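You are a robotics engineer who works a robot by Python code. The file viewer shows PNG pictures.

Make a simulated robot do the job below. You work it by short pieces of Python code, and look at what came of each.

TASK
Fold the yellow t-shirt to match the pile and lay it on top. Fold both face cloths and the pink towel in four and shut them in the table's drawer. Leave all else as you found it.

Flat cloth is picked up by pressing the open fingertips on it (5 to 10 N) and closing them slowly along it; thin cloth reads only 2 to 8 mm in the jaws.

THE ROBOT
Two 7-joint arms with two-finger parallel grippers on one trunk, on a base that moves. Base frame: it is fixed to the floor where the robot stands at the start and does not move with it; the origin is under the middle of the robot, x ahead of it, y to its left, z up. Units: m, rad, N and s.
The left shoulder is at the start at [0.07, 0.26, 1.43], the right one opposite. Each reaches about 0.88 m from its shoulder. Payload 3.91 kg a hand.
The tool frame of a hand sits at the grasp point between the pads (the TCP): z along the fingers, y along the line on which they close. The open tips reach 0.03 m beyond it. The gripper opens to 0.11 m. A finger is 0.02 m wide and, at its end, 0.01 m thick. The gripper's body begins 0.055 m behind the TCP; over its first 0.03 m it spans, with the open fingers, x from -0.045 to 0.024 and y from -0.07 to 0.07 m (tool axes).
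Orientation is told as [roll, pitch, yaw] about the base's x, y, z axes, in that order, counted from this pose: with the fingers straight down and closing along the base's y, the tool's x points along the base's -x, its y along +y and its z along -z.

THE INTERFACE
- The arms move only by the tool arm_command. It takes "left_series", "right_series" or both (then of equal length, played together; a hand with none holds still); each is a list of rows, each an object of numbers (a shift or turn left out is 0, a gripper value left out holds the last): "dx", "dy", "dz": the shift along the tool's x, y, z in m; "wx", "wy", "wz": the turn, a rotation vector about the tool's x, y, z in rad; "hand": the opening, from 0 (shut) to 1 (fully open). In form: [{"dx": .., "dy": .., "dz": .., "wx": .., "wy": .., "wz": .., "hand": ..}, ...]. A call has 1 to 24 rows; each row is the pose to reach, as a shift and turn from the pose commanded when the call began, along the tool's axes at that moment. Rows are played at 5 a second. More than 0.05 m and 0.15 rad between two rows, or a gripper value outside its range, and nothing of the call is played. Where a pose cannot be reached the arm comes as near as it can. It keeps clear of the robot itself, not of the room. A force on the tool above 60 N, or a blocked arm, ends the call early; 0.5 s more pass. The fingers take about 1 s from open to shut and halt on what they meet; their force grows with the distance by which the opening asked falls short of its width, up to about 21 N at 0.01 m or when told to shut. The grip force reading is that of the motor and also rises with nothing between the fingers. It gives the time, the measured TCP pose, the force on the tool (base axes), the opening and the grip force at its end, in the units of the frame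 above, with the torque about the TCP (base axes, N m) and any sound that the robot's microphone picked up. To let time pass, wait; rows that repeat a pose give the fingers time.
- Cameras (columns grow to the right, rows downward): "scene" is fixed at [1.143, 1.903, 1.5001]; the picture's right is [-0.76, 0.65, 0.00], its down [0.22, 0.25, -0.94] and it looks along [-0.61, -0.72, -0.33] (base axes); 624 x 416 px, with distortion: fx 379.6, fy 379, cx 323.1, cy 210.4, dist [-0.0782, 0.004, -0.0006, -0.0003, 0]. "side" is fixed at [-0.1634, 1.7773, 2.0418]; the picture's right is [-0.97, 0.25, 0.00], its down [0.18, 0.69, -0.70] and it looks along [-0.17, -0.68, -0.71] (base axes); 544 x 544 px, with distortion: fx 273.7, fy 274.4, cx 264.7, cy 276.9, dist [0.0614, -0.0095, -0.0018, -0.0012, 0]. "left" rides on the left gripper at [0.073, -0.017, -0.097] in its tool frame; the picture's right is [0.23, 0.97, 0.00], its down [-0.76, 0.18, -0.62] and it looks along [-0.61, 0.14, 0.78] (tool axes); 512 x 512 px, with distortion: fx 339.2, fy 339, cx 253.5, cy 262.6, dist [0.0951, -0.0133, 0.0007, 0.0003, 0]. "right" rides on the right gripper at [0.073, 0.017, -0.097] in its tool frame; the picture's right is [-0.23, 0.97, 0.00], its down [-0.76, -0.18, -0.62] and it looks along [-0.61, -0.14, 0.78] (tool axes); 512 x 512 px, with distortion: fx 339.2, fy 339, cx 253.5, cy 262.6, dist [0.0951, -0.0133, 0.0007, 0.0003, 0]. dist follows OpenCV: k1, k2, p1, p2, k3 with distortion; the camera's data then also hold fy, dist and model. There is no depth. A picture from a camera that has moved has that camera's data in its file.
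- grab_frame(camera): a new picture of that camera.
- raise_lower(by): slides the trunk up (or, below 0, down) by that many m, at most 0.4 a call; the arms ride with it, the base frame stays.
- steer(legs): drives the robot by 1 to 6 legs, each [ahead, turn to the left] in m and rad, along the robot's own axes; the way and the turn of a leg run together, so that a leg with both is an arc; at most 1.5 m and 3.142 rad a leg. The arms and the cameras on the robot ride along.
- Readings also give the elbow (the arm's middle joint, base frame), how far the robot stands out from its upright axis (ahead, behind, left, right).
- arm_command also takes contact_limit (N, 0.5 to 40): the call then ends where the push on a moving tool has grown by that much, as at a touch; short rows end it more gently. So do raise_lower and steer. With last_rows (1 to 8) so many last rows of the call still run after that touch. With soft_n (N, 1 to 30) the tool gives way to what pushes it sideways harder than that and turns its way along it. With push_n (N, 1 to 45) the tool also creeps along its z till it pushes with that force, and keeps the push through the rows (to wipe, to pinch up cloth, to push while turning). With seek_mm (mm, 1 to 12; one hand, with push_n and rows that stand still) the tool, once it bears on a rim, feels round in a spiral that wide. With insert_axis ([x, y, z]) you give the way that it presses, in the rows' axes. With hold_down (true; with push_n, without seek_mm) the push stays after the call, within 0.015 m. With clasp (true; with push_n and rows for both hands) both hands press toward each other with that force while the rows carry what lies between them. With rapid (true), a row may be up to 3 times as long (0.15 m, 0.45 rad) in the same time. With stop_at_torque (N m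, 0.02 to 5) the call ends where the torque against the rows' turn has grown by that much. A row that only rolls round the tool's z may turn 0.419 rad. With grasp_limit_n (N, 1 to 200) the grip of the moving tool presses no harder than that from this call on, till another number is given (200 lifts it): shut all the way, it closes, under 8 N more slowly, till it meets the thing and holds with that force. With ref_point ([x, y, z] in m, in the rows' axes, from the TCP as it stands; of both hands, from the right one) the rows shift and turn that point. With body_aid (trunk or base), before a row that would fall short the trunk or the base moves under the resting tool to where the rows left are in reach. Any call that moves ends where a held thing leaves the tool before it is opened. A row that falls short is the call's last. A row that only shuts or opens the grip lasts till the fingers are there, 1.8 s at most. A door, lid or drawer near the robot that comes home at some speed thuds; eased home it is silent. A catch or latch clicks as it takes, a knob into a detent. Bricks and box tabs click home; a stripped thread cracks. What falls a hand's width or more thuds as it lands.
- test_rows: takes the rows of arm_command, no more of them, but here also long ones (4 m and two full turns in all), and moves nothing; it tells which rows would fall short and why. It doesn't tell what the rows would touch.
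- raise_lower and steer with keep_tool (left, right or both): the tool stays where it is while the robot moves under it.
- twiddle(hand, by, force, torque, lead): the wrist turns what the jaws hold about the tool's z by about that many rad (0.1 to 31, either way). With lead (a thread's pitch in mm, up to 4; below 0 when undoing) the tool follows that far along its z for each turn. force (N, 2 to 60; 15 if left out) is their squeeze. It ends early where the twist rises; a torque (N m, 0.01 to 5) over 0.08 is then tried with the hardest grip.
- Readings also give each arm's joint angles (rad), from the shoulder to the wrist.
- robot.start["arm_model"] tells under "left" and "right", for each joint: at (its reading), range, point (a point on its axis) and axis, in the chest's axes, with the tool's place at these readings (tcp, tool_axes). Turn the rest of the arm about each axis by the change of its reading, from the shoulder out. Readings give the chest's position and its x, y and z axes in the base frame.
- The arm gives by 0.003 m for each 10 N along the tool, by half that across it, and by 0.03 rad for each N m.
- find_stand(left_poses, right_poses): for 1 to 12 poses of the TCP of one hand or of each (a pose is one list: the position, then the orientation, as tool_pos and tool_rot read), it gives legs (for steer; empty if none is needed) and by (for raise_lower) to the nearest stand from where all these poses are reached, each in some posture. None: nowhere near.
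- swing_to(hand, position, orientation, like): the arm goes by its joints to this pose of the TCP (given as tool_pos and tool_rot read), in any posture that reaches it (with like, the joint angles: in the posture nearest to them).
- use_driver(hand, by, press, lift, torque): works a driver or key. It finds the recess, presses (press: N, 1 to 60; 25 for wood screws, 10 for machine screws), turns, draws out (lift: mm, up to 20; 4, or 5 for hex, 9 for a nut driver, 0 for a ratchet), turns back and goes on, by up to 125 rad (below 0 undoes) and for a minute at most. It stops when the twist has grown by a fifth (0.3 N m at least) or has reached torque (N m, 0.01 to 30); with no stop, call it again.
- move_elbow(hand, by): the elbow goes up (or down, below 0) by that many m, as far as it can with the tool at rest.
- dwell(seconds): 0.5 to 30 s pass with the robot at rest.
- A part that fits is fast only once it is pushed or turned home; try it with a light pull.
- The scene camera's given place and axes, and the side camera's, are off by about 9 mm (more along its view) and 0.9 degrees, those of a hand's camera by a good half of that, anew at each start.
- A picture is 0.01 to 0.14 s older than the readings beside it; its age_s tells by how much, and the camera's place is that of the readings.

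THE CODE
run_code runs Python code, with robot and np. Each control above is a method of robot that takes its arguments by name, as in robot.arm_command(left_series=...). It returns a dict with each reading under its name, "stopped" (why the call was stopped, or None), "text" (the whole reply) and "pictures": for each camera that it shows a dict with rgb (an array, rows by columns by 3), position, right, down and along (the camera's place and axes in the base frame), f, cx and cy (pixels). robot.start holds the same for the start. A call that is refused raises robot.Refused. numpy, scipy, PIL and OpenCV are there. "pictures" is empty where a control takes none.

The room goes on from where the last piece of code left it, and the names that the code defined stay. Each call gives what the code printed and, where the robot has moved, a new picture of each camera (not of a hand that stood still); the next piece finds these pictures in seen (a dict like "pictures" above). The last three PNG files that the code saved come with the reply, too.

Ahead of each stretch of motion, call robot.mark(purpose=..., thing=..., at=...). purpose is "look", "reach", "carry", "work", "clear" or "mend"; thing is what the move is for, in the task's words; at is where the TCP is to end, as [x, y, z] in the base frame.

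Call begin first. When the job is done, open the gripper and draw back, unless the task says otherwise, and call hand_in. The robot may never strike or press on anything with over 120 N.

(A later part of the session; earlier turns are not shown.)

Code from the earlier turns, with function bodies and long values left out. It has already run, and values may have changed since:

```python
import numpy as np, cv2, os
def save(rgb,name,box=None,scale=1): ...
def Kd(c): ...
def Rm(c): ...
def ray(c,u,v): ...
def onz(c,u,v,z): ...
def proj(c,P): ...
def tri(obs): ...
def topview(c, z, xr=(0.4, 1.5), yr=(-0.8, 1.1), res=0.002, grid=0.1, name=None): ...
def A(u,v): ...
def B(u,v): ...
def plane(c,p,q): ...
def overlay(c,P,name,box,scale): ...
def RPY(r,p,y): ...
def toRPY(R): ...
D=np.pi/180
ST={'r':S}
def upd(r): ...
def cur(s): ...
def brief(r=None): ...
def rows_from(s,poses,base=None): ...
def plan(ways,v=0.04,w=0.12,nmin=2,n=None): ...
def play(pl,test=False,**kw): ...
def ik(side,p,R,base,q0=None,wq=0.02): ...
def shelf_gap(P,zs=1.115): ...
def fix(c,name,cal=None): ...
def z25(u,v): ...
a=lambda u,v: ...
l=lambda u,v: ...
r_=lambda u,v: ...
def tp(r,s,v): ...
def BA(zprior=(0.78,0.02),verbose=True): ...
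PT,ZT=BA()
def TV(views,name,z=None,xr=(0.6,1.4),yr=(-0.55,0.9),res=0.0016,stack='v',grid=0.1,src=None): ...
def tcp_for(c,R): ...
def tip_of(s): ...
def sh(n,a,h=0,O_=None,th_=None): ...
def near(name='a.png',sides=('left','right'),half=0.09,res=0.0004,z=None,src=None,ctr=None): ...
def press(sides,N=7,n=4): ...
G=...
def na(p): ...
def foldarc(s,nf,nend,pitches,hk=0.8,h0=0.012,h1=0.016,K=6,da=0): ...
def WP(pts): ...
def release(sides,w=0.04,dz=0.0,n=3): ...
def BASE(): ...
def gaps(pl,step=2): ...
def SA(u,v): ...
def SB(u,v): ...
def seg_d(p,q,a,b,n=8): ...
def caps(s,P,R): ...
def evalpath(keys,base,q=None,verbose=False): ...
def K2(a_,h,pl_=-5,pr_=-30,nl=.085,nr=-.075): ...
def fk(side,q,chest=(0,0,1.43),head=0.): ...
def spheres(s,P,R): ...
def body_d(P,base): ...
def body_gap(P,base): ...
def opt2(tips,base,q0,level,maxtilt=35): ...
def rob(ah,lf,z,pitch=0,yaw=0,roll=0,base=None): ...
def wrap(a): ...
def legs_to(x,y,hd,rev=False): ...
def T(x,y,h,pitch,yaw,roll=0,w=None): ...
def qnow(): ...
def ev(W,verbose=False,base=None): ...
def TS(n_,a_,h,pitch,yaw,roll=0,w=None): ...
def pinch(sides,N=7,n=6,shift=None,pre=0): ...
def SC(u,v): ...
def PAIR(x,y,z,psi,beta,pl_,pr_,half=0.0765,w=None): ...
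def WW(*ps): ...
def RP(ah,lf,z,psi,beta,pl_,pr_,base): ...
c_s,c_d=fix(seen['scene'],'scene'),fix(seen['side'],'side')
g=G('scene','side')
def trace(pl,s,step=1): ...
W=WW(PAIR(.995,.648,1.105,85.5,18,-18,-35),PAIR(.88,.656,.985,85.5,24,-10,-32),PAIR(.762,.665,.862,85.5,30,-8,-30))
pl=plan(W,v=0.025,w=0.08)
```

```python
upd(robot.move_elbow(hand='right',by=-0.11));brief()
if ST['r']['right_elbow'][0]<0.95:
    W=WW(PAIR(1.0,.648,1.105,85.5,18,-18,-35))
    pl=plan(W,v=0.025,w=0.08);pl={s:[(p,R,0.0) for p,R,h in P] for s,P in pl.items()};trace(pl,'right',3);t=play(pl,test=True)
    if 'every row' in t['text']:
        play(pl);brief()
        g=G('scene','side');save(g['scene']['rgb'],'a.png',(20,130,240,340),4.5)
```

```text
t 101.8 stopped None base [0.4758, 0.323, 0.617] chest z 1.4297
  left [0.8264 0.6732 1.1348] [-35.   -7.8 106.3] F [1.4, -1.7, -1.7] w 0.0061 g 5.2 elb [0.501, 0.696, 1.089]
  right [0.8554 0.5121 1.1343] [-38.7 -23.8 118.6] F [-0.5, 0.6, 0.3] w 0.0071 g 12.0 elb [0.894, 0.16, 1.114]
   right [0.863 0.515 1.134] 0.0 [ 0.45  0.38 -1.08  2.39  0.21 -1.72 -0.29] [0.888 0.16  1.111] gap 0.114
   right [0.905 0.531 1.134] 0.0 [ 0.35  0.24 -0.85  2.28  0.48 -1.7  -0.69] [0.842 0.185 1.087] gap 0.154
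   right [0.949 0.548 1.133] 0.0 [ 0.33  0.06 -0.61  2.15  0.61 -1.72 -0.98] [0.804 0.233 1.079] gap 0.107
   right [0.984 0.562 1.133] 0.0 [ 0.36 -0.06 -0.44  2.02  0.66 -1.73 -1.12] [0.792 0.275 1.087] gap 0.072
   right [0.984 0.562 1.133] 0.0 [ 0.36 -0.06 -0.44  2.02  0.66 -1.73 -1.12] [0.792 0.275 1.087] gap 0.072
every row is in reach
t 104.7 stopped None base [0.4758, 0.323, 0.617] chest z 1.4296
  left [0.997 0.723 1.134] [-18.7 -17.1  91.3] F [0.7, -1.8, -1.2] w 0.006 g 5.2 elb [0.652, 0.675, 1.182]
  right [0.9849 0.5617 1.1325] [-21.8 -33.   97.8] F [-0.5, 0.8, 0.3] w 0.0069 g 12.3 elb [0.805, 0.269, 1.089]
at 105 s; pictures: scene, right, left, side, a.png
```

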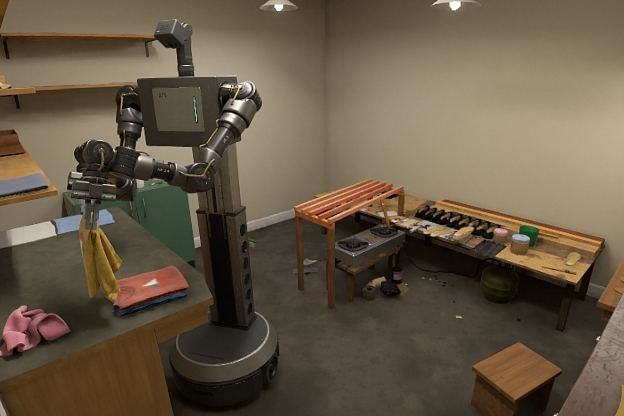

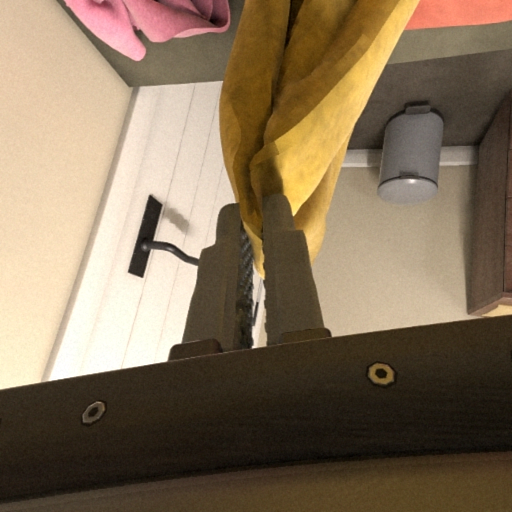

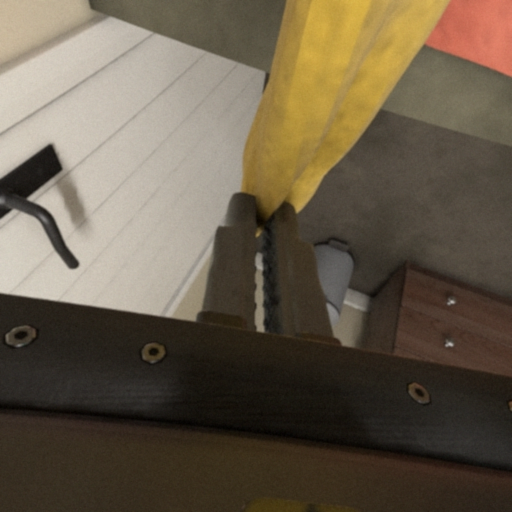

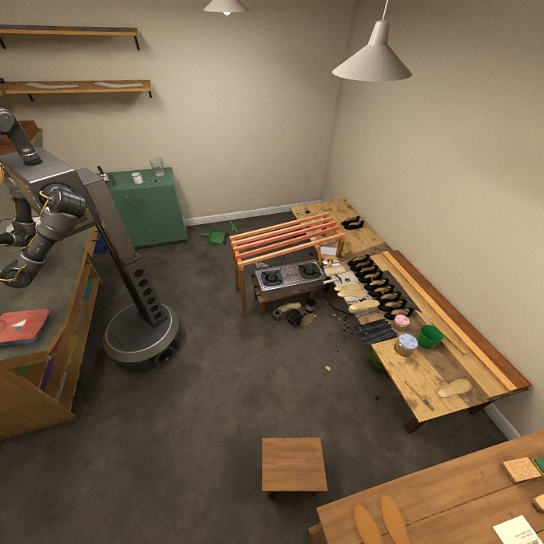

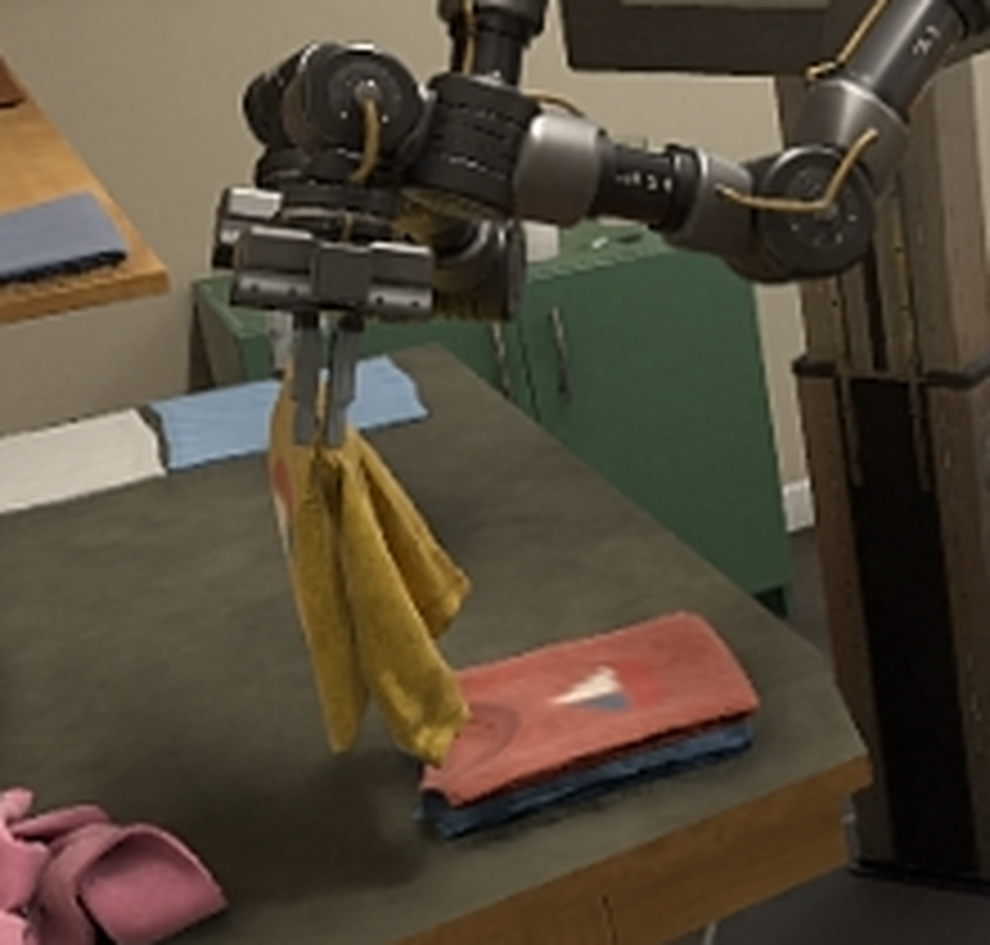

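```python
c_s=fix(seen['scene'],'scene')
for uv in[(440,762),(470,715),(340,752),(470,585),(438,637)]:
    o,r=ray(c_s,20+uv[0]/4.5-.5,130+uv[1]/4.5-.5)
    print(uv,[(o+r*(y-o[1])/r[1]).round(3) for y in(0.5,0.56,0.68,0.74)])
def shelf_pt(c):
    xe=1.048-0.027*(c[1]-0.49)
    return np.linalg.norm([max(0,xe-c[0]),max(0,c[1]-0.497),max(0,1.145-c[2],c[2]-1.2)])
def shelf_all(s,P,R):
    S_,r_=spheres(s,P,R);return min(shelf_pt(c)-r for c,r in zip(S_,r_))
def trace(pl,s,step=1,quiet=False):
    q=ST['r'][s+'_joint angles'];gm=9
    for p,R,h in pl[s][::step]+[pl[s][-1]]:
        q,e,ea,J=ik(s,p,R,BASE(),q);g_=shelf_all(s,J,R);gm=min(gm,g_)
        if not quiet: print('  ',s,p.round(3),round(e,3),q.round(2),J[3].round(3),'gap',round(g_,3))
    return round(gm,3)
for x0 in(1.0,1.02,1.035):
    W=WW(PAIR(x0,.655,1.085,85.5,25,-16,-28),PAIR(x0-.015,.655,1.055,85.5,27,-15,-28),PAIR(x0-.09,.657,1.02,85.5,30,-12,-28),PAIR(.84,.66,.94,85.5,33,-10,-28),PAIR(.762,.665,.862,85.5,35,-8,-28))
    pl=plan(W,v=0.02,w=0.08);print(x0,trace(pl,'right',1,True));t=play(pl,test=True)
```

```text
(440, 762) [array([0.946, 0.5  , 0.738]), array([0.955, 0.56 , 0.771]), array([0.971, 0.68 , 0.836]), array([0.979, 0.74 , 0.869])]
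(470, 715) [array([0.916, 0.5  , 0.771]), array([0.925, 0.56 , 0.803]), array([0.945, 0.68 , 0.865]), array([0.954, 0.74 , 0.896])]
(340, 752) [array([1.016, 0.5  , 0.775]), array([1.021, 0.56 , 0.806]), array([1.032, 0.68 , 0.869]), array([1.037, 0.74 , 0.9  ])]
(470, 585) [array([0.895, 0.5  , 0.885]), array([0.905, 0.56 , 0.911]), array([0.926, 0.68 , 0.964]), array([0.937, 0.74 , 0.991])]
(438, 637) [array([0.927, 0.5  , 0.848]), array([0.936, 0.56 , 0.876]), array([0.954, 0.68 , 0.932]), array([0.963, 0.74 , 0.96 ])]
1.0 0.025
every row is in reach
1.02 0.019
every row is in reach
1.035 0.016
every row is in reach
at 107 s; pictures: scene, side
```

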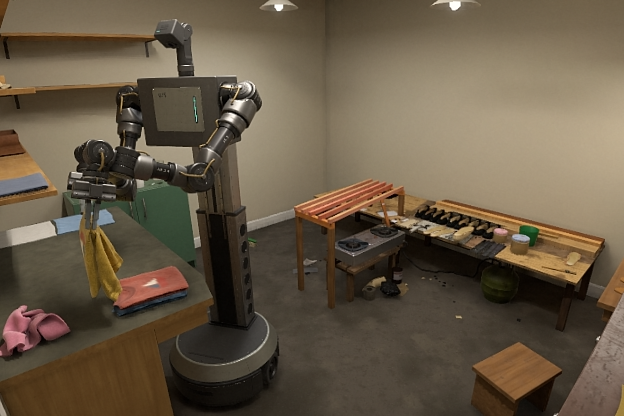

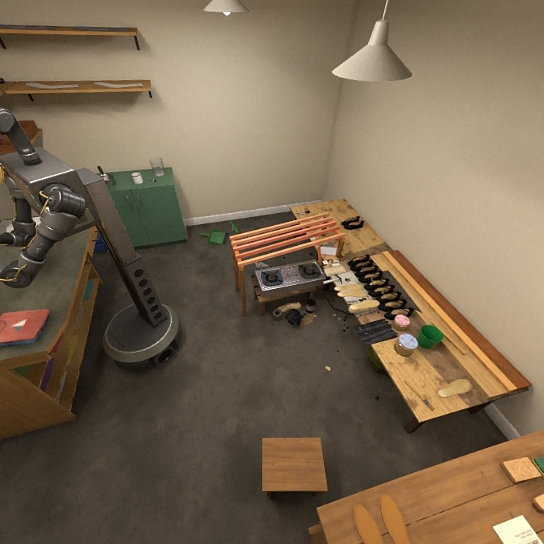

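```python
W=WW(PAIR(.998,.655,1.08,85.5,24,-16,-29),PAIR(.97,.657,1.058,85.5,27,-15,-28),PAIR(.90,.66,1.015,85.5,30,-12,-28),PAIR(.83,.663,.945,85.5,33,-10,-28),PAIR(.762,.666,.872,85.5,35,-8,-28))
pl=plan(W,v=0.02,w=0.08);pl={s:[(p,R,0.0) for p,R,h in P] for s,P in pl.items()};print(len(pl['left']),trace(pl,'right',1,True));t=play(pl,test=True)
if 'every row' in t['text']:
    play(pl);brief()
    g=G('scene','side');save(g['scene']['rgb'],'a.png',(80,220,230,340),7)
    TV(['scene','side'],'b.png',z=0.86,xr=(0.65,1.1),yr=(0.45,0.85),res=0.0007,stack='h',grid=0.05,src=g)
```

```text
22 0.024
every row is in reach
t 111.7 stopped None base [0.4758, 0.323, 0.617] chest z 1.4292
  left [0.7508 0.7466 0.897 ] [-35.5  -6.6  90.2] F [1.9, -0.9, -1.4] w 0.0047 g 21.0 elb [0.406, 0.54, 1.052]
  right [0.7383 0.5847 0.8973] [-38.2 -22.5 102.2] F [-0.3, 0.6, 0.6] w 0.007 g 11.5 elb [0.854, 0.331, 1.14]
at 112 s; pictures: scene, right, left, side, a.png, b.png
```

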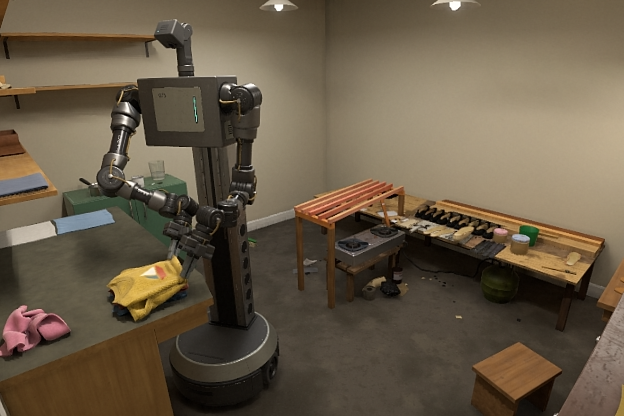

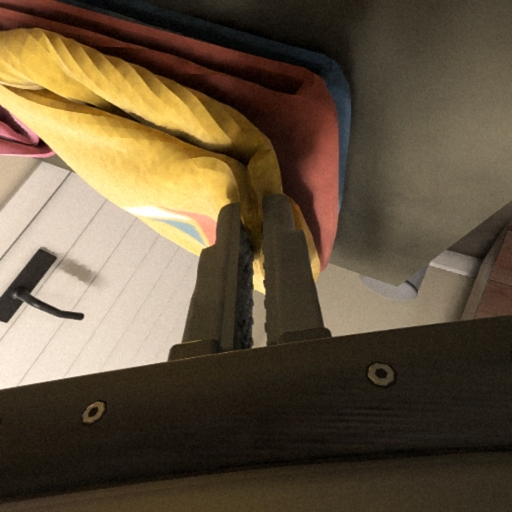

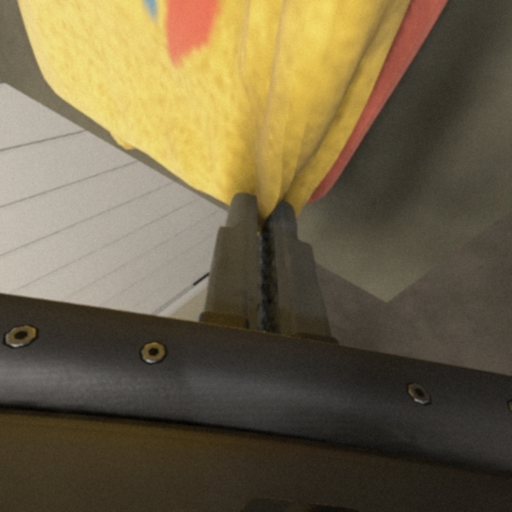

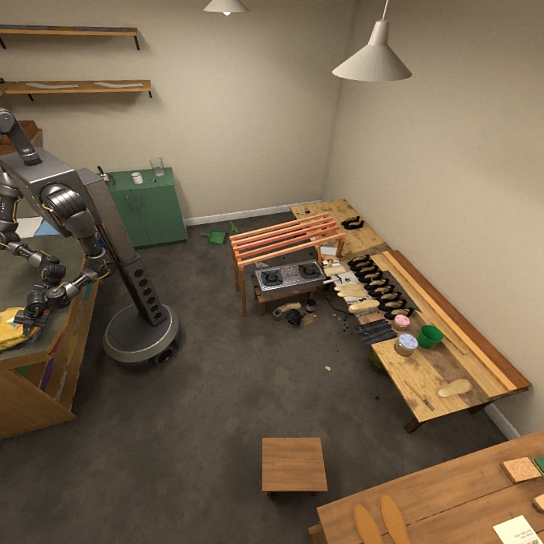

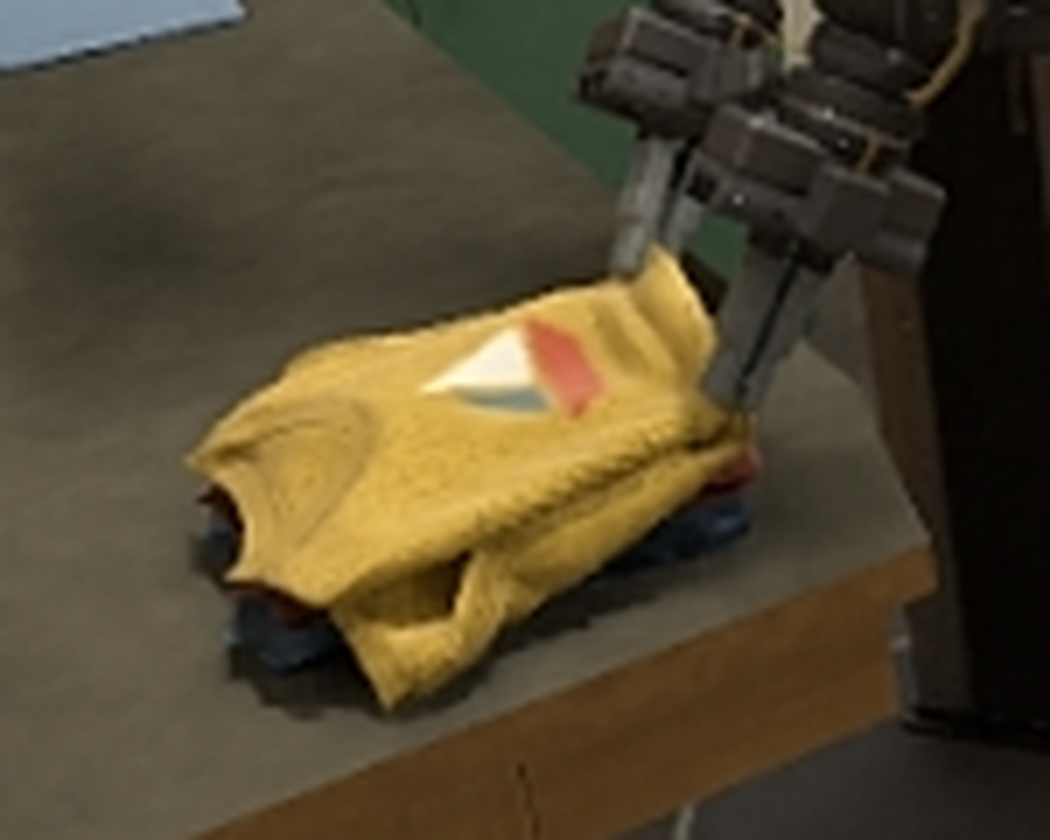

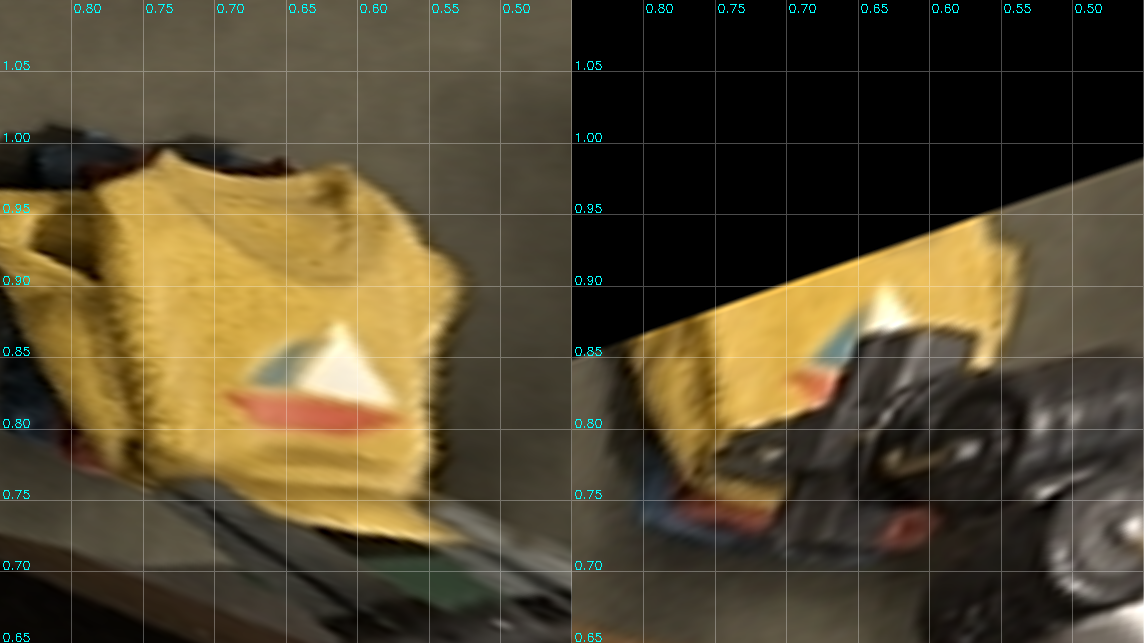

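```python
pL,RL=cur('left');pR,RR=cur('right')
W={'left':[(pL-0.05*RL[:,2]+[0,0,.01],RL,None),T(.85,.745,.17,-12,70,w=.04)],'right':[(pR-0.05*RR[:,2]+[0,0,.01],RR,None),T(.80,.50,.17,-25,55,w=.05)]}
print(ev(W));pl=plan(W,v=0.035);print(trace(pl,'right',1,True));t=play(pl,test=True)
if 'every row' in t['text']:
    robot.mark(purpose='clear',thing='yellow t-shirt',at=list(W['left'][-1][0]))
    release(['left','right'],0.035,-0.005)
    play(plan(W,v=0.035));brief()
    g=G();save(g['scene']['rgb'],'a.png',(80,220,230,340),7)
    TV(['scene','side','left','right'],'b.png',z=0.86,xr=(0.68,1.05),yr=(0.48,0.88),res=0.001,stack='h',grid=0.05,src=g)
```

```text
{'err': 0.0, 'arms': 0.064, 'body': 0.008, 'shelf': 0.079, 'q6': -1.936, 'q4': 1.479}
0.07
left hand would fall short: row 6, 7, 8, 9, 10, 11 (row 6: joint 5, 7 at its end (1 is at the shoulder); short by 0.013 m and 0.087 rad; another posture of the arm reaches the last pose; with body_aid the robot looks for a place from which the rows are in reach)
at 115 s; pictures: scene, side
```

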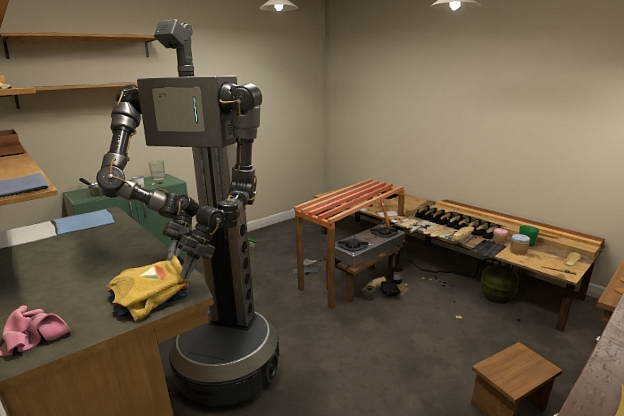

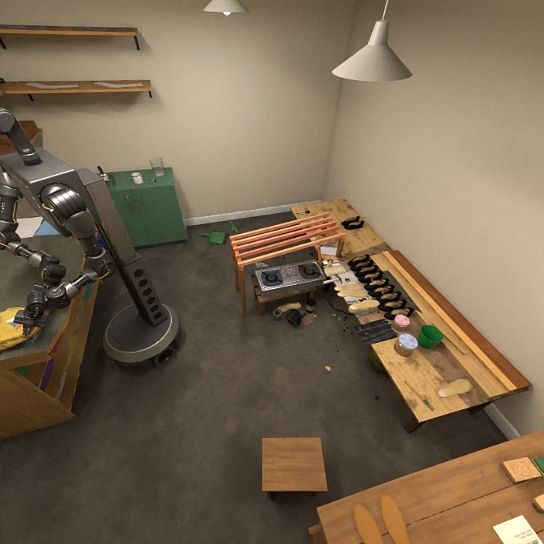

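```python
print(qnow())
for e in[T(.85,.745,.17,-12,40,w=.04),T(.84,.76,.17,-20,20,w=.04),T(.84,.745,.17,-20,60,-15,w=.04),T(.83,.77,.18,-15,0,w=.04)]:
    W={'left':[(pL-0.04*RL[:,2]+[0,0,.015],RL,None),e],'right':[(pR-0.04*RR[:,2]+[0,0,.015],RR,None),T(.80,.50,.17,-25,55,w=.05)]}
    pl=plan(W,v=0.035);print(ev(W));t=play(pl,test=True)
```

```text
{'left': [-0.087, -0.136, 0.195, 1.765, -0.595, -1.075, 1.29], 'right': [0.745, -0.052, -2.183, 1.546, 0.668, -1.571, 0.501]}
{'err': 0.0, 'arms': 0.06, 'body': 0.0, 'shelf': 0.079, 'q6': -1.886, 'q4': 1.512}
every row is in reach
{'err': 0.0, 'arms': 0.06, 'body': -0.005, 'shelf': 0.079, 'q6': -1.759, 'q4': 1.623}
every row is in reach
{'err': 0.0, 'arms': 0.06, 'body': 0.008, 'shelf': 0.079, 'q6': -1.759, 'q4': 1.735}
every row is in reach
{'err': 0.0, 'arms': 0.06, 'body': -0.015, 'shelf': 0.079, 'q6': -1.905, 'q4': 1.613}
every row is in reach
at 117 s; pictures: scene, side
```

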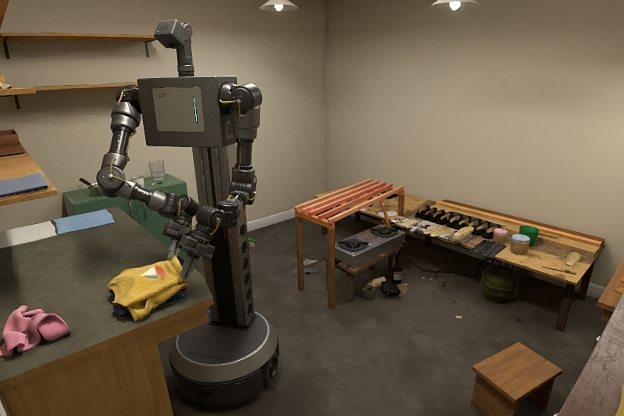

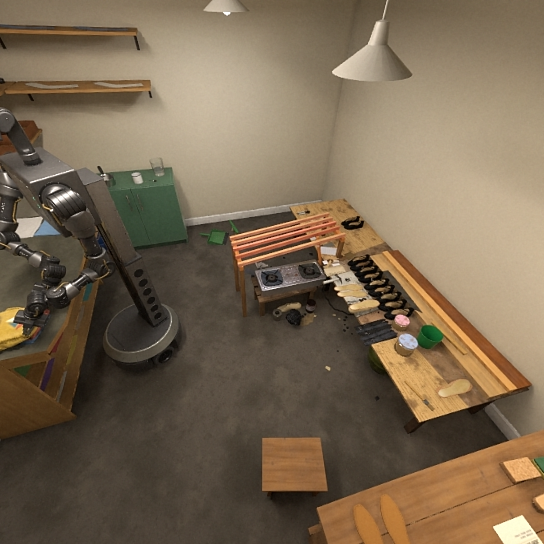

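```python
W={'left':[(pL-0.04*RL[:,2]+[0,0,.015],RL,None),T(.85,.81,.16,-12,0,w=.05)],'right':[(pR-0.04*RR[:,2]+[0,0,.015],RR,None),T(.80,.48,.17,-25,55,w=.07)]}
pl=plan(W,v=0.035);t=play(pl,test=True)
if 'every row' in t['text']:
    robot.mark(purpose='clear',thing='yellow t-shirt',at=list(W['left'][-1][0]))
    release(['left','right'],0.035,-0.005)
    play(plan(W,v=0.035));brief()
    g=G();save(g['scene']['rgb'],'a.png',(80,220,230,340),7)
    TV(['scene','side','left','right'],'b.png',z=0.86,xr=(0.68,1.05),yr=(0.48,0.88),res=0.001,stack='h',grid=0.05,src=g)
```

```text
every row is in reach
t 122.0 stopped None base [0.4758, 0.323, 0.617] chest z 1.4294
  left [0.8516 0.8102 0.9914] [ -0.3 -12.   -0.1] F [0.3, -0.1, -0.4] w 0.0507 g 0.0 elb [0.57, 0.869, 1.274]
  right [0.7967 0.4754 1.001 ] [ -0.1 -25.3  55. ] F [-0.9, 0.2, 0.5] w 0.0684 g 0.0 elb [0.928, 0.194, 1.142]
at 122 s; pictures: scene, right, left, side, a.png, b.png
```

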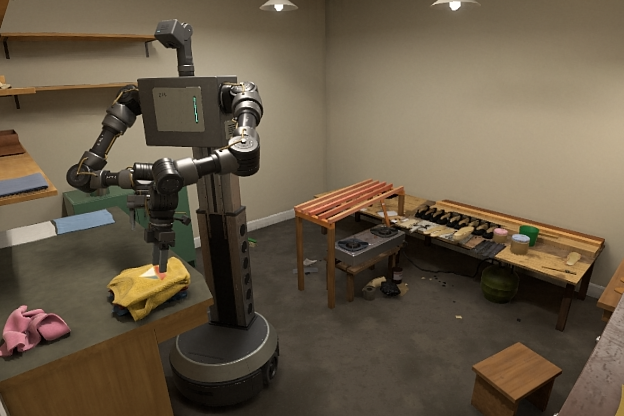

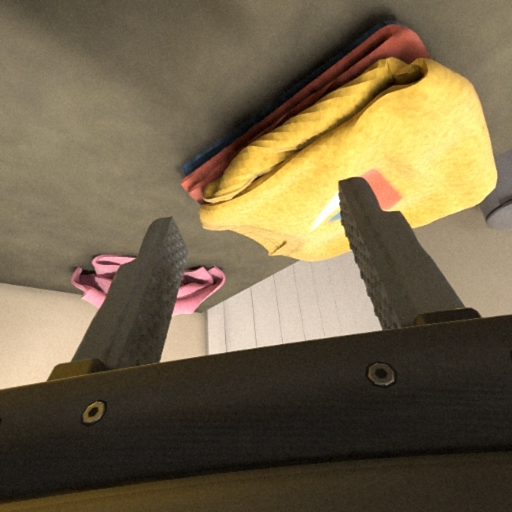

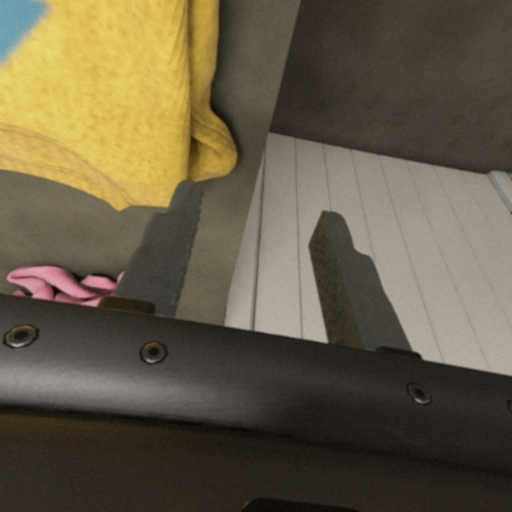

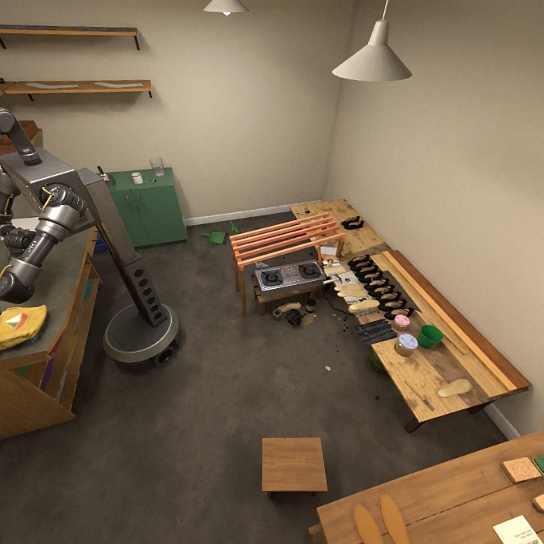

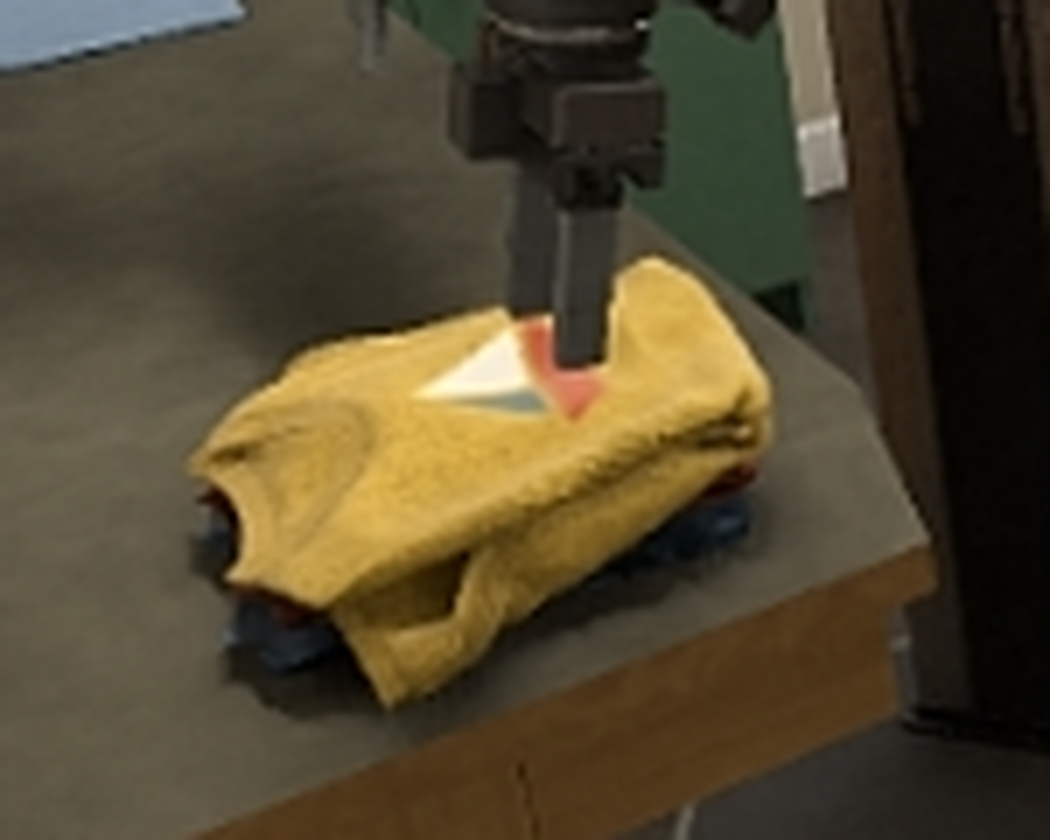

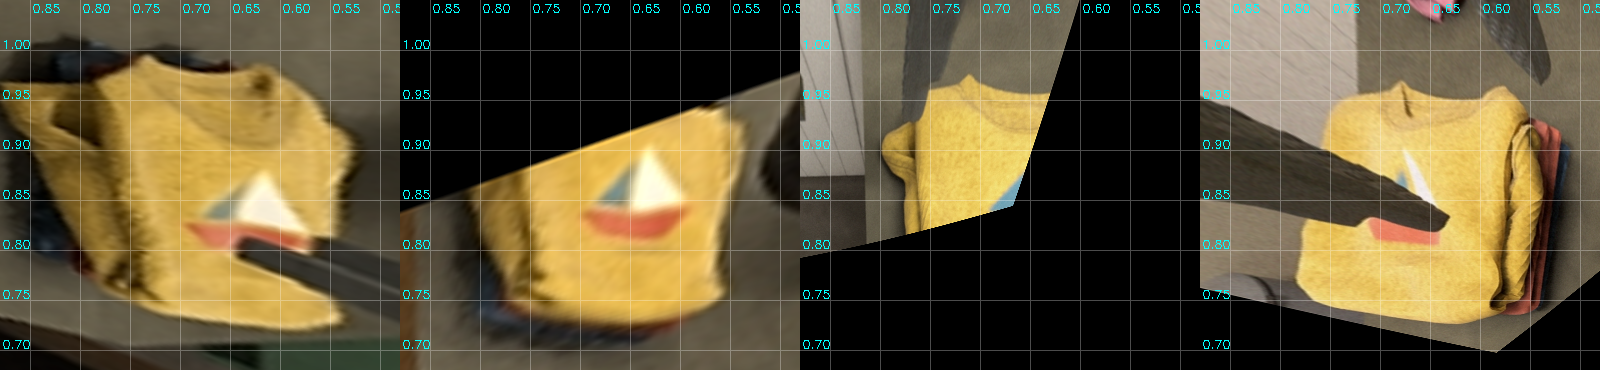

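```python
c_s,c_d,c_l,c_r=[fix(g[k],k) for k in('scene','side','left','right')]
def SC(u,v): return (c_s,80+u/7-.5,220+v/7-.5)
for nme,ob in {'neckL':[SC(224,579),(c_l,120,210),(c_r,270,255)],'neckR':[SC(186,461),(c_r,202,225)],'shoulderL':[SC(322,607),(c_l,170,208)],
   'sail':[SC(412,396),(c_r,312,229)],'hull':[SC(578,420),(c_r,386,211)],'corner':[SC(388,710),(c_l,232,170)],'notch':[SC(505,615),(c_l,211,105)],
   'foldR':[SC(650,258),(c_r,430,62)],'foldL':[SC(768,385),(c_r,497,183)]}.items():
    p,e=tri(ob);print(nme,p.round(3),e)
save(g['left']['rgb'],'a.png',(100,0,300,230),4.5);save(g['side']['rgb'],'b.png',(0,295,70,365),13);save(g['right']['rgb'],'c.png',(170,0,512,280),3.3)
```

```text
neckL [0.992 0.706 0.843] [0.002, 0.0008, 0.0017]
neckR [0.981 0.585 0.846] [0.0022, 0.0022]
shoulderL [0.967 0.754 0.847] [0.0051, 0.0051]
sail [0.886 0.652 0.877] [0.002, 0.002]
hull [0.828 0.705 0.866] [0.001, 0.001]
corner [0.952 0.798 0.806] [0.0021, 0.0021]
notch [0.891 0.773 0.817] [0.0013, 0.0013]
foldR [0.738 0.57  0.874] [0.0016, 0.0016]
foldL [0.745 0.741 0.871] [0.0002, 0.0002]
at 122 s; pictures: a.png, b.png, c.png
```

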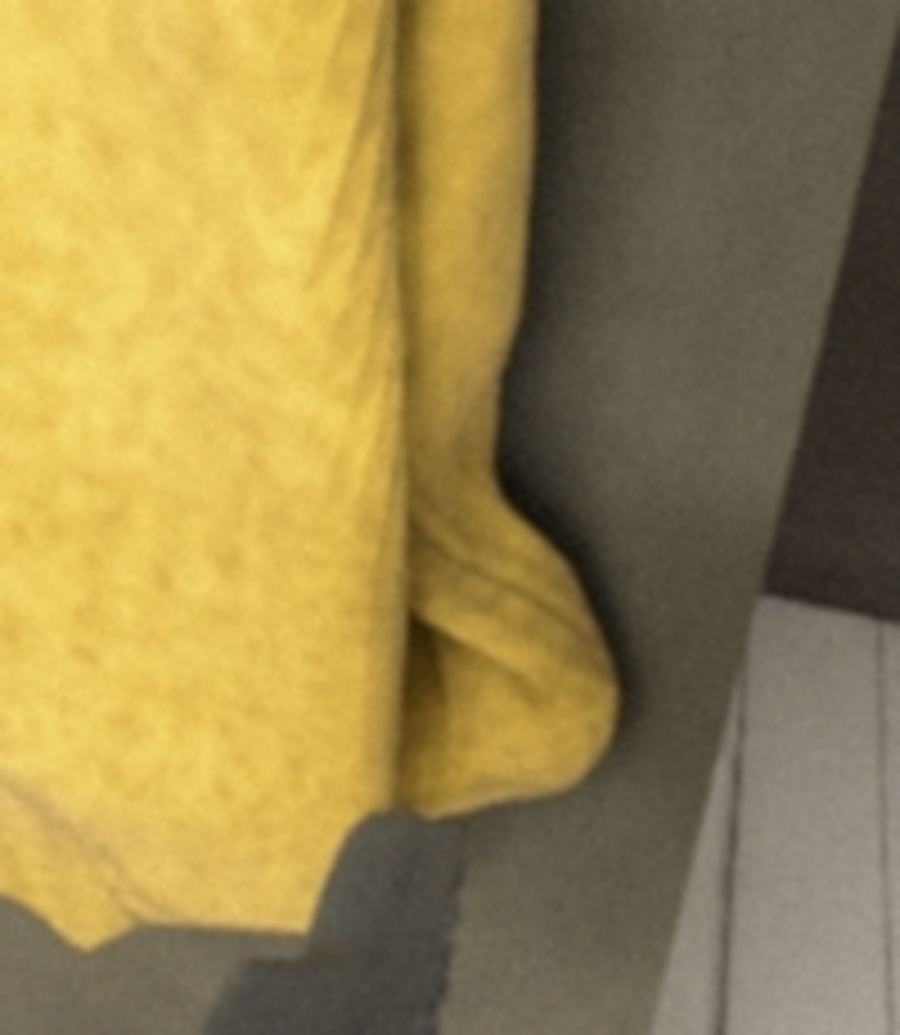

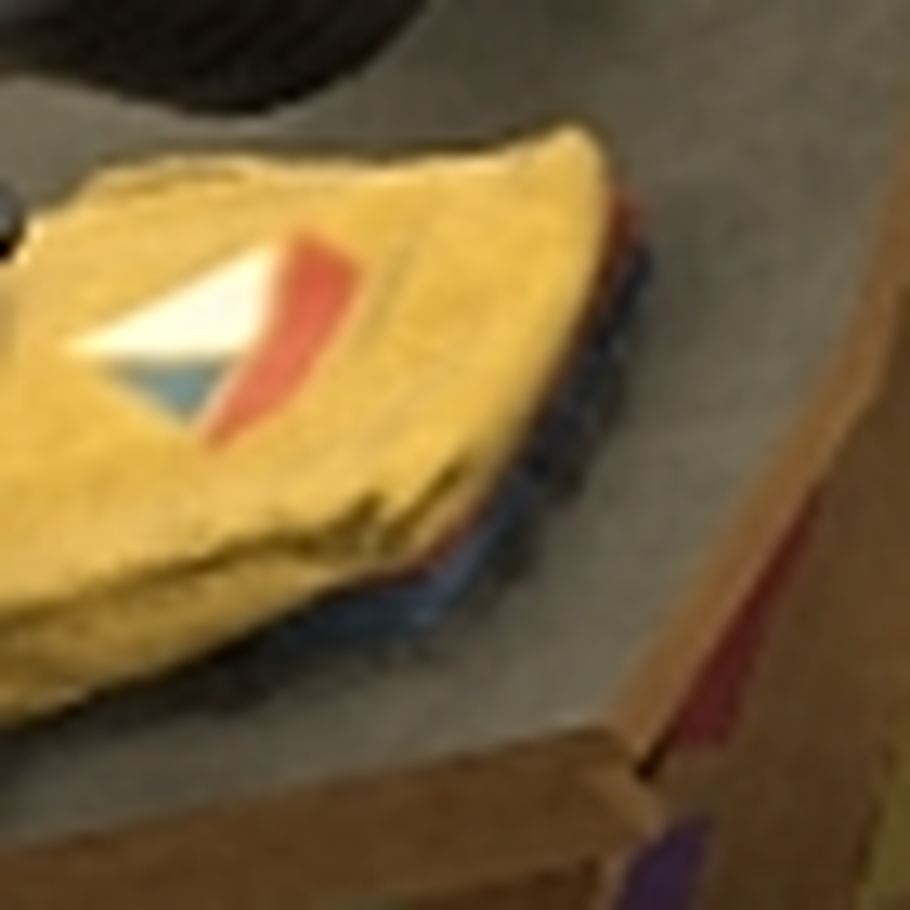

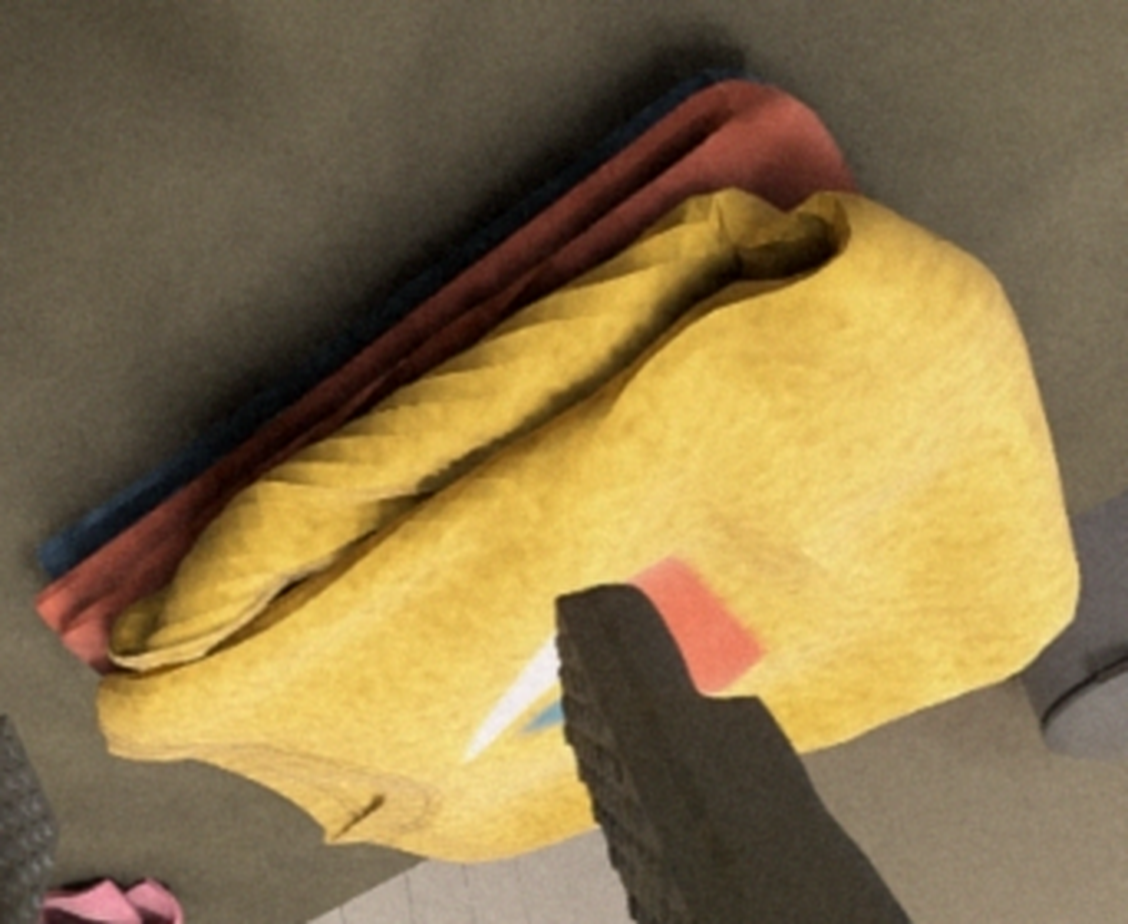

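```python
def TZ(x,y,z,pitch,yaw,roll=0,w=None): return T(x,y,z-ZT,pitch,yaw,roll,w)
for base in[(.476,.323,35*D,1.3),(.476,.323,35*D,1.2),(.5,.5,10*D,1.3),(.5,.6,0,1.3),(.5,.6,0,1.38),(.52,.62,-10*D,1.33)]:
    for yl in(-90,-60):
        W={'left':[TZ(.935,.777,.808,-50,yl),TZ(.935,.715,.847,-60,yl)],'right':[TZ(.935,.745,.90,-25,0),TZ(.935,.735,.90,-25,0,25)]}
        print(np.round(base,2),yl,ev(W,base=base),ev({'left':[TZ(1.19,.66,.82,-30,0)]},base=base)['err'])
```

```text
[0.48 0.32 0.61 1.3 ] -90 {'err': 0.047, 'arms': 0.006, 'body': -0.002, 'shelf': 0.185, 'q6': -1.66, 'q4': 0.182} 0.074
[0.48 0.32 0.61 1.3 ] -60 {'err': 0.0, 'arms': 0.017, 'body': -0.002, 'shelf': 0.185, 'q6': -1.66, 'q4': 0.537} 0.074
[0.48 0.32 0.61 1.2 ] -90 {'err': 0.012, 'arms': 0.014, 'body': 0.007, 'shelf': 0.191, 'q6': -1.909, 'q4': 0.187} 0.045
[0.48 0.32 0.61 1.2 ] -60 {'err': 0.0, 'arms': 0.017, 'body': 0.007, 'shelf': 0.191, 'q6': -1.909, 'q4': 0.874} 0.045
[0.5  0.5  0.17 1.3 ] -90 {'err': 0.0, 'arms': 0.014, 'body': -0.024, 'shelf': 0.2, 'q6': -1.845, 'q4': 1.257} 0.0
[0.5  0.5  0.17 1.3 ] -60 {'err': 0.0, 'arms': 0.017, 'body': -0.024, 'shelf': 0.2, 'q6': -1.845, 'q4': 1.257} 0.0
[0.5 0.6 0.  1.3] -90 {'err': 0.0, 'arms': 0.014, 'body': -0.023, 'shelf': 0.202, 'q6': -1.927, 'q4': 1.495} 0.0
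[0.5 0.6 0.  1.3] -60 {'err': 0.0, 'arms': 0.017, 'body': -0.023, 'shelf': 0.202, 'q6': -1.927, 'q4': 1.495} 0.0
[0.5  0.6  0.   1.38] -90 {'err': 0.0, 'arms': 0.014, 'body': -0.023, 'shelf': 0.213, 'q6': -1.637, 'q4': 1.326} 0.0
[0.5  0.6  0.   1.38] -60 {'err': 0.0, 'arms': 0.017, 'body': -0.023, 'shelf': 0.213, 'q6': -1.637, 'q4': 1.326} 0.0
[ 0.52  0.62 -0.17  1.33] -90 {'err': 0.0, 'arms': 0.014, 'body': -0.039, 'shelf': 0.213, 'q6': -1.777, 'q4': 1.417} 0.0
[ 0.52  0.62 -0.17  1.33] -60 {'err': 0.0, 'arms': 0.017, 'body': -0.039, 'shelf': 0.213, 'q6': -1.777, 'q4': 1.417} 0.0
at 122 s; pictures: none, as the robot has not moved
```

```python
lg=legs_to(0.50,0.57,3*D);print(lg)
robot.mark(purpose='mend',thing='yellow t-shirt',at=[0.935,0.78,0.83])
upd(robot.steer(legs=lg));brief();print(qnow())
```

```text
[[0.0, 0.8561323224082606], [0.24818267465719676, 0.0], [0.0, -1.4207724448484305]]
t 129.5 stopped None base [0.4947, 0.5773, 0.059] chest z 1.4294
  left [1.0728 0.7848 0.9909] [  0.1 -11.7 -32.1] F [0.7, -0.2, -0.3] w 0.0507 g 0.2 elb [0.866, 0.983, 1.274]
  right [0.848  0.5302 1.0005] [ -0.1 -25.3  22.9] F [-0.1, 0.5, 0.6] w 0.0684 g 0.0 elb [0.809, 0.222, 1.142]
{'left': [1.101, 0.417, -1.318, 1.304, -1.276, -0.456, 1.672], 'right': [0.679, 0.374, -1.831, 2.204, 1.042, -1.712, 0.485]}
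at 129 s; pictures: scene, right, left, side
```

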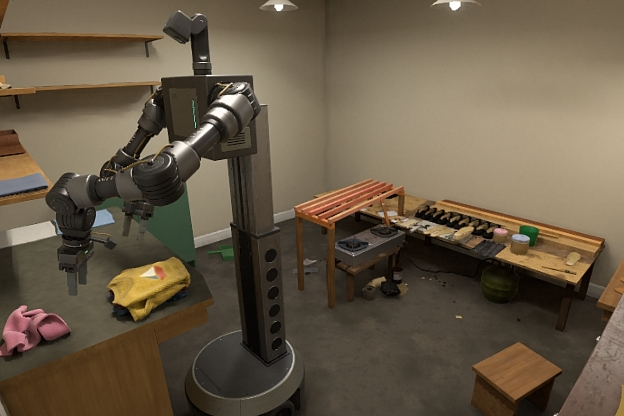

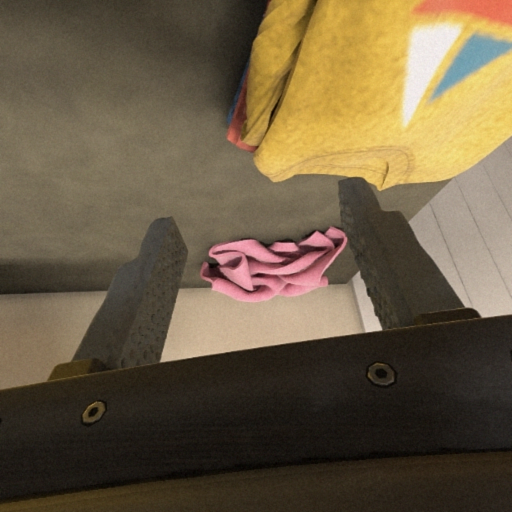

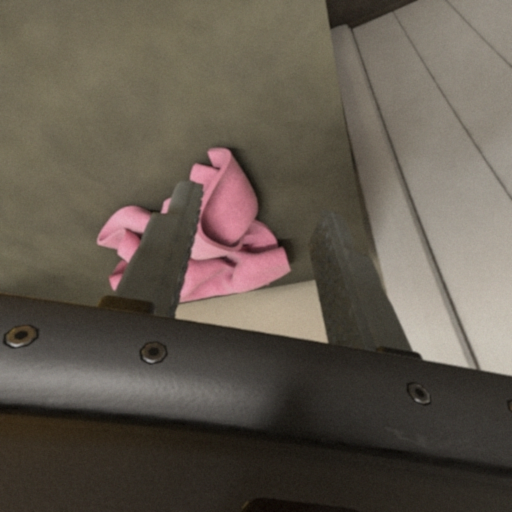

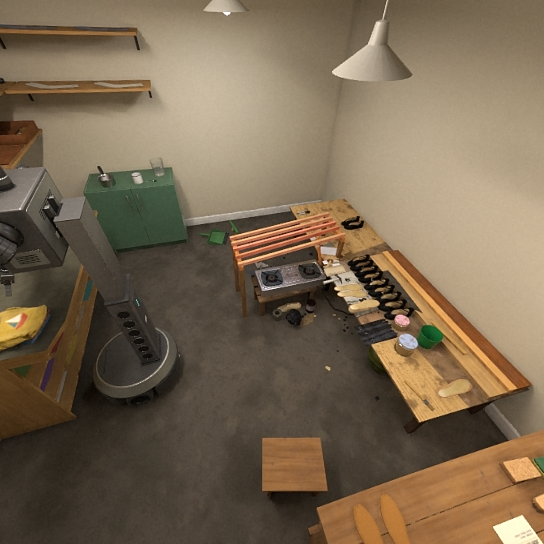

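```python
VT1=dict(seen)
AW={'left':[TZ(.99,.85,.92,-30,-62,w=.06),TZ(.935,.835,.845,-52,-88,w=.06)],'right':[TZ(.89,.65,.955,-27,22,w=.05),TZ(.925,.735,.925,-28,20,w=.04)]}
seq={'left':AW['left']+[TZ(.935,.835,.845,-52,-88),TZ(.935,.835,.845,-52,-88),TZ(.935,.777,.808,-52,-88),TZ(.935,.775,.845,-60,-88),TZ(.935,.715,.847,-62,-88)],
     'right':AW['right']+[TZ(.925,.75,.848,-28,20),TZ(.925,.735,.905,-28,20,20),TZ(.925,.735,.905,-28,20,20),TZ(.925,.735,.905,-28,20,20),TZ(.925,.735,.905,-28,20,20)]}
print(ev(seq,True));pl=plan(seq);t=play(pl,test=True)
```

```text
left [0.986 0.857 0.95 ] 0.0 [ 0.85  0.84 -1.32  1.61 -0.8  -0.18  0.92] [0.75 1.11 1.25]
   right [0.884 0.648 0.985] 0.0 [ 0.52  0.06 -1.55  1.82  0.99 -1.66  0.28] [0.77 0.34 1.1 ]
   arms 0.139
   left [0.934 0.854 0.87 ] 0.0 [ 0.77  0.73 -1.52  1.13 -0.62  0.58  0.28] [0.75 1.08 1.21]
   right [0.918 0.733 0.955] 0.0 [ 0.38 -0.2  -1.27  1.42  0.75 -1.42  0.26] [0.72 0.43 1.09]
   arms 0.102
   left [0.934 0.854 0.87 ] 0.0 [ 0.77  0.73 -1.52  1.13 -0.62  0.58  0.28] [0.75 1.08 1.21]
   right [0.918 0.748 0.878] 0.0 [ 0.29 -0.28 -1.14  1.13  0.55 -1.12  0.35] [0.69 0.46 1.09]
   arms 0.057
   left [0.934 0.854 0.87 ] 0.0 [ 0.77  0.73 -1.52  1.13 -0.62  0.58  0.28] [0.75 1.08 1.21]
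   right [0.923 0.723 0.934] 0.0 [ 0.05 -0.29 -0.57  1.53 -0.03 -1.18  0.19] [0.62 0.45 1.07]
   arms 0.095
   left [0.934 0.796 0.833] 0.0 [ 0.72  0.59 -1.52  1.04 -0.57  0.53  0.29] [0.76 1.04 1.18]
   right [0.923 0.723 0.934] 0.0 [ 0.05 -0.29 -0.57  1.53 -0.03 -1.18  0.19] [0.62 0.45 1.07]
   arms 0.069
   left [0.934 0.797 0.867] 0.0 [ 0.71  0.64 -1.48  1.09 -0.56  0.65  0.29] [0.75 1.05 1.19]
   right [0.923 0.723 0.934] 0.0 [ 0.05 -0.29 -0.57  1.53 -0.03 -1.18  0.19] [0.62 0.45 1.07]
   arms 0.051
   left [0.934 0.738 0.868] 0.0 [ 0.68  0.57 -1.45  1.13 -0.53  0.57  0.33] [0.75 1.03 1.17]
   right [0.923 0.723 0.934] 0.0 [ 0.05 -0.29 -0.57  1.53 -0.03 -1.18  0.19] [0.62 0.45 1.07]
   arms 0.015
{'err': 0.0, 'arms': 0.015, 'body': -0.032, 'shelf': 0.2, 'q6': -1.658, 'q4': 1.04}
every row is in reach
at 129 s; pictures: scene, side
```

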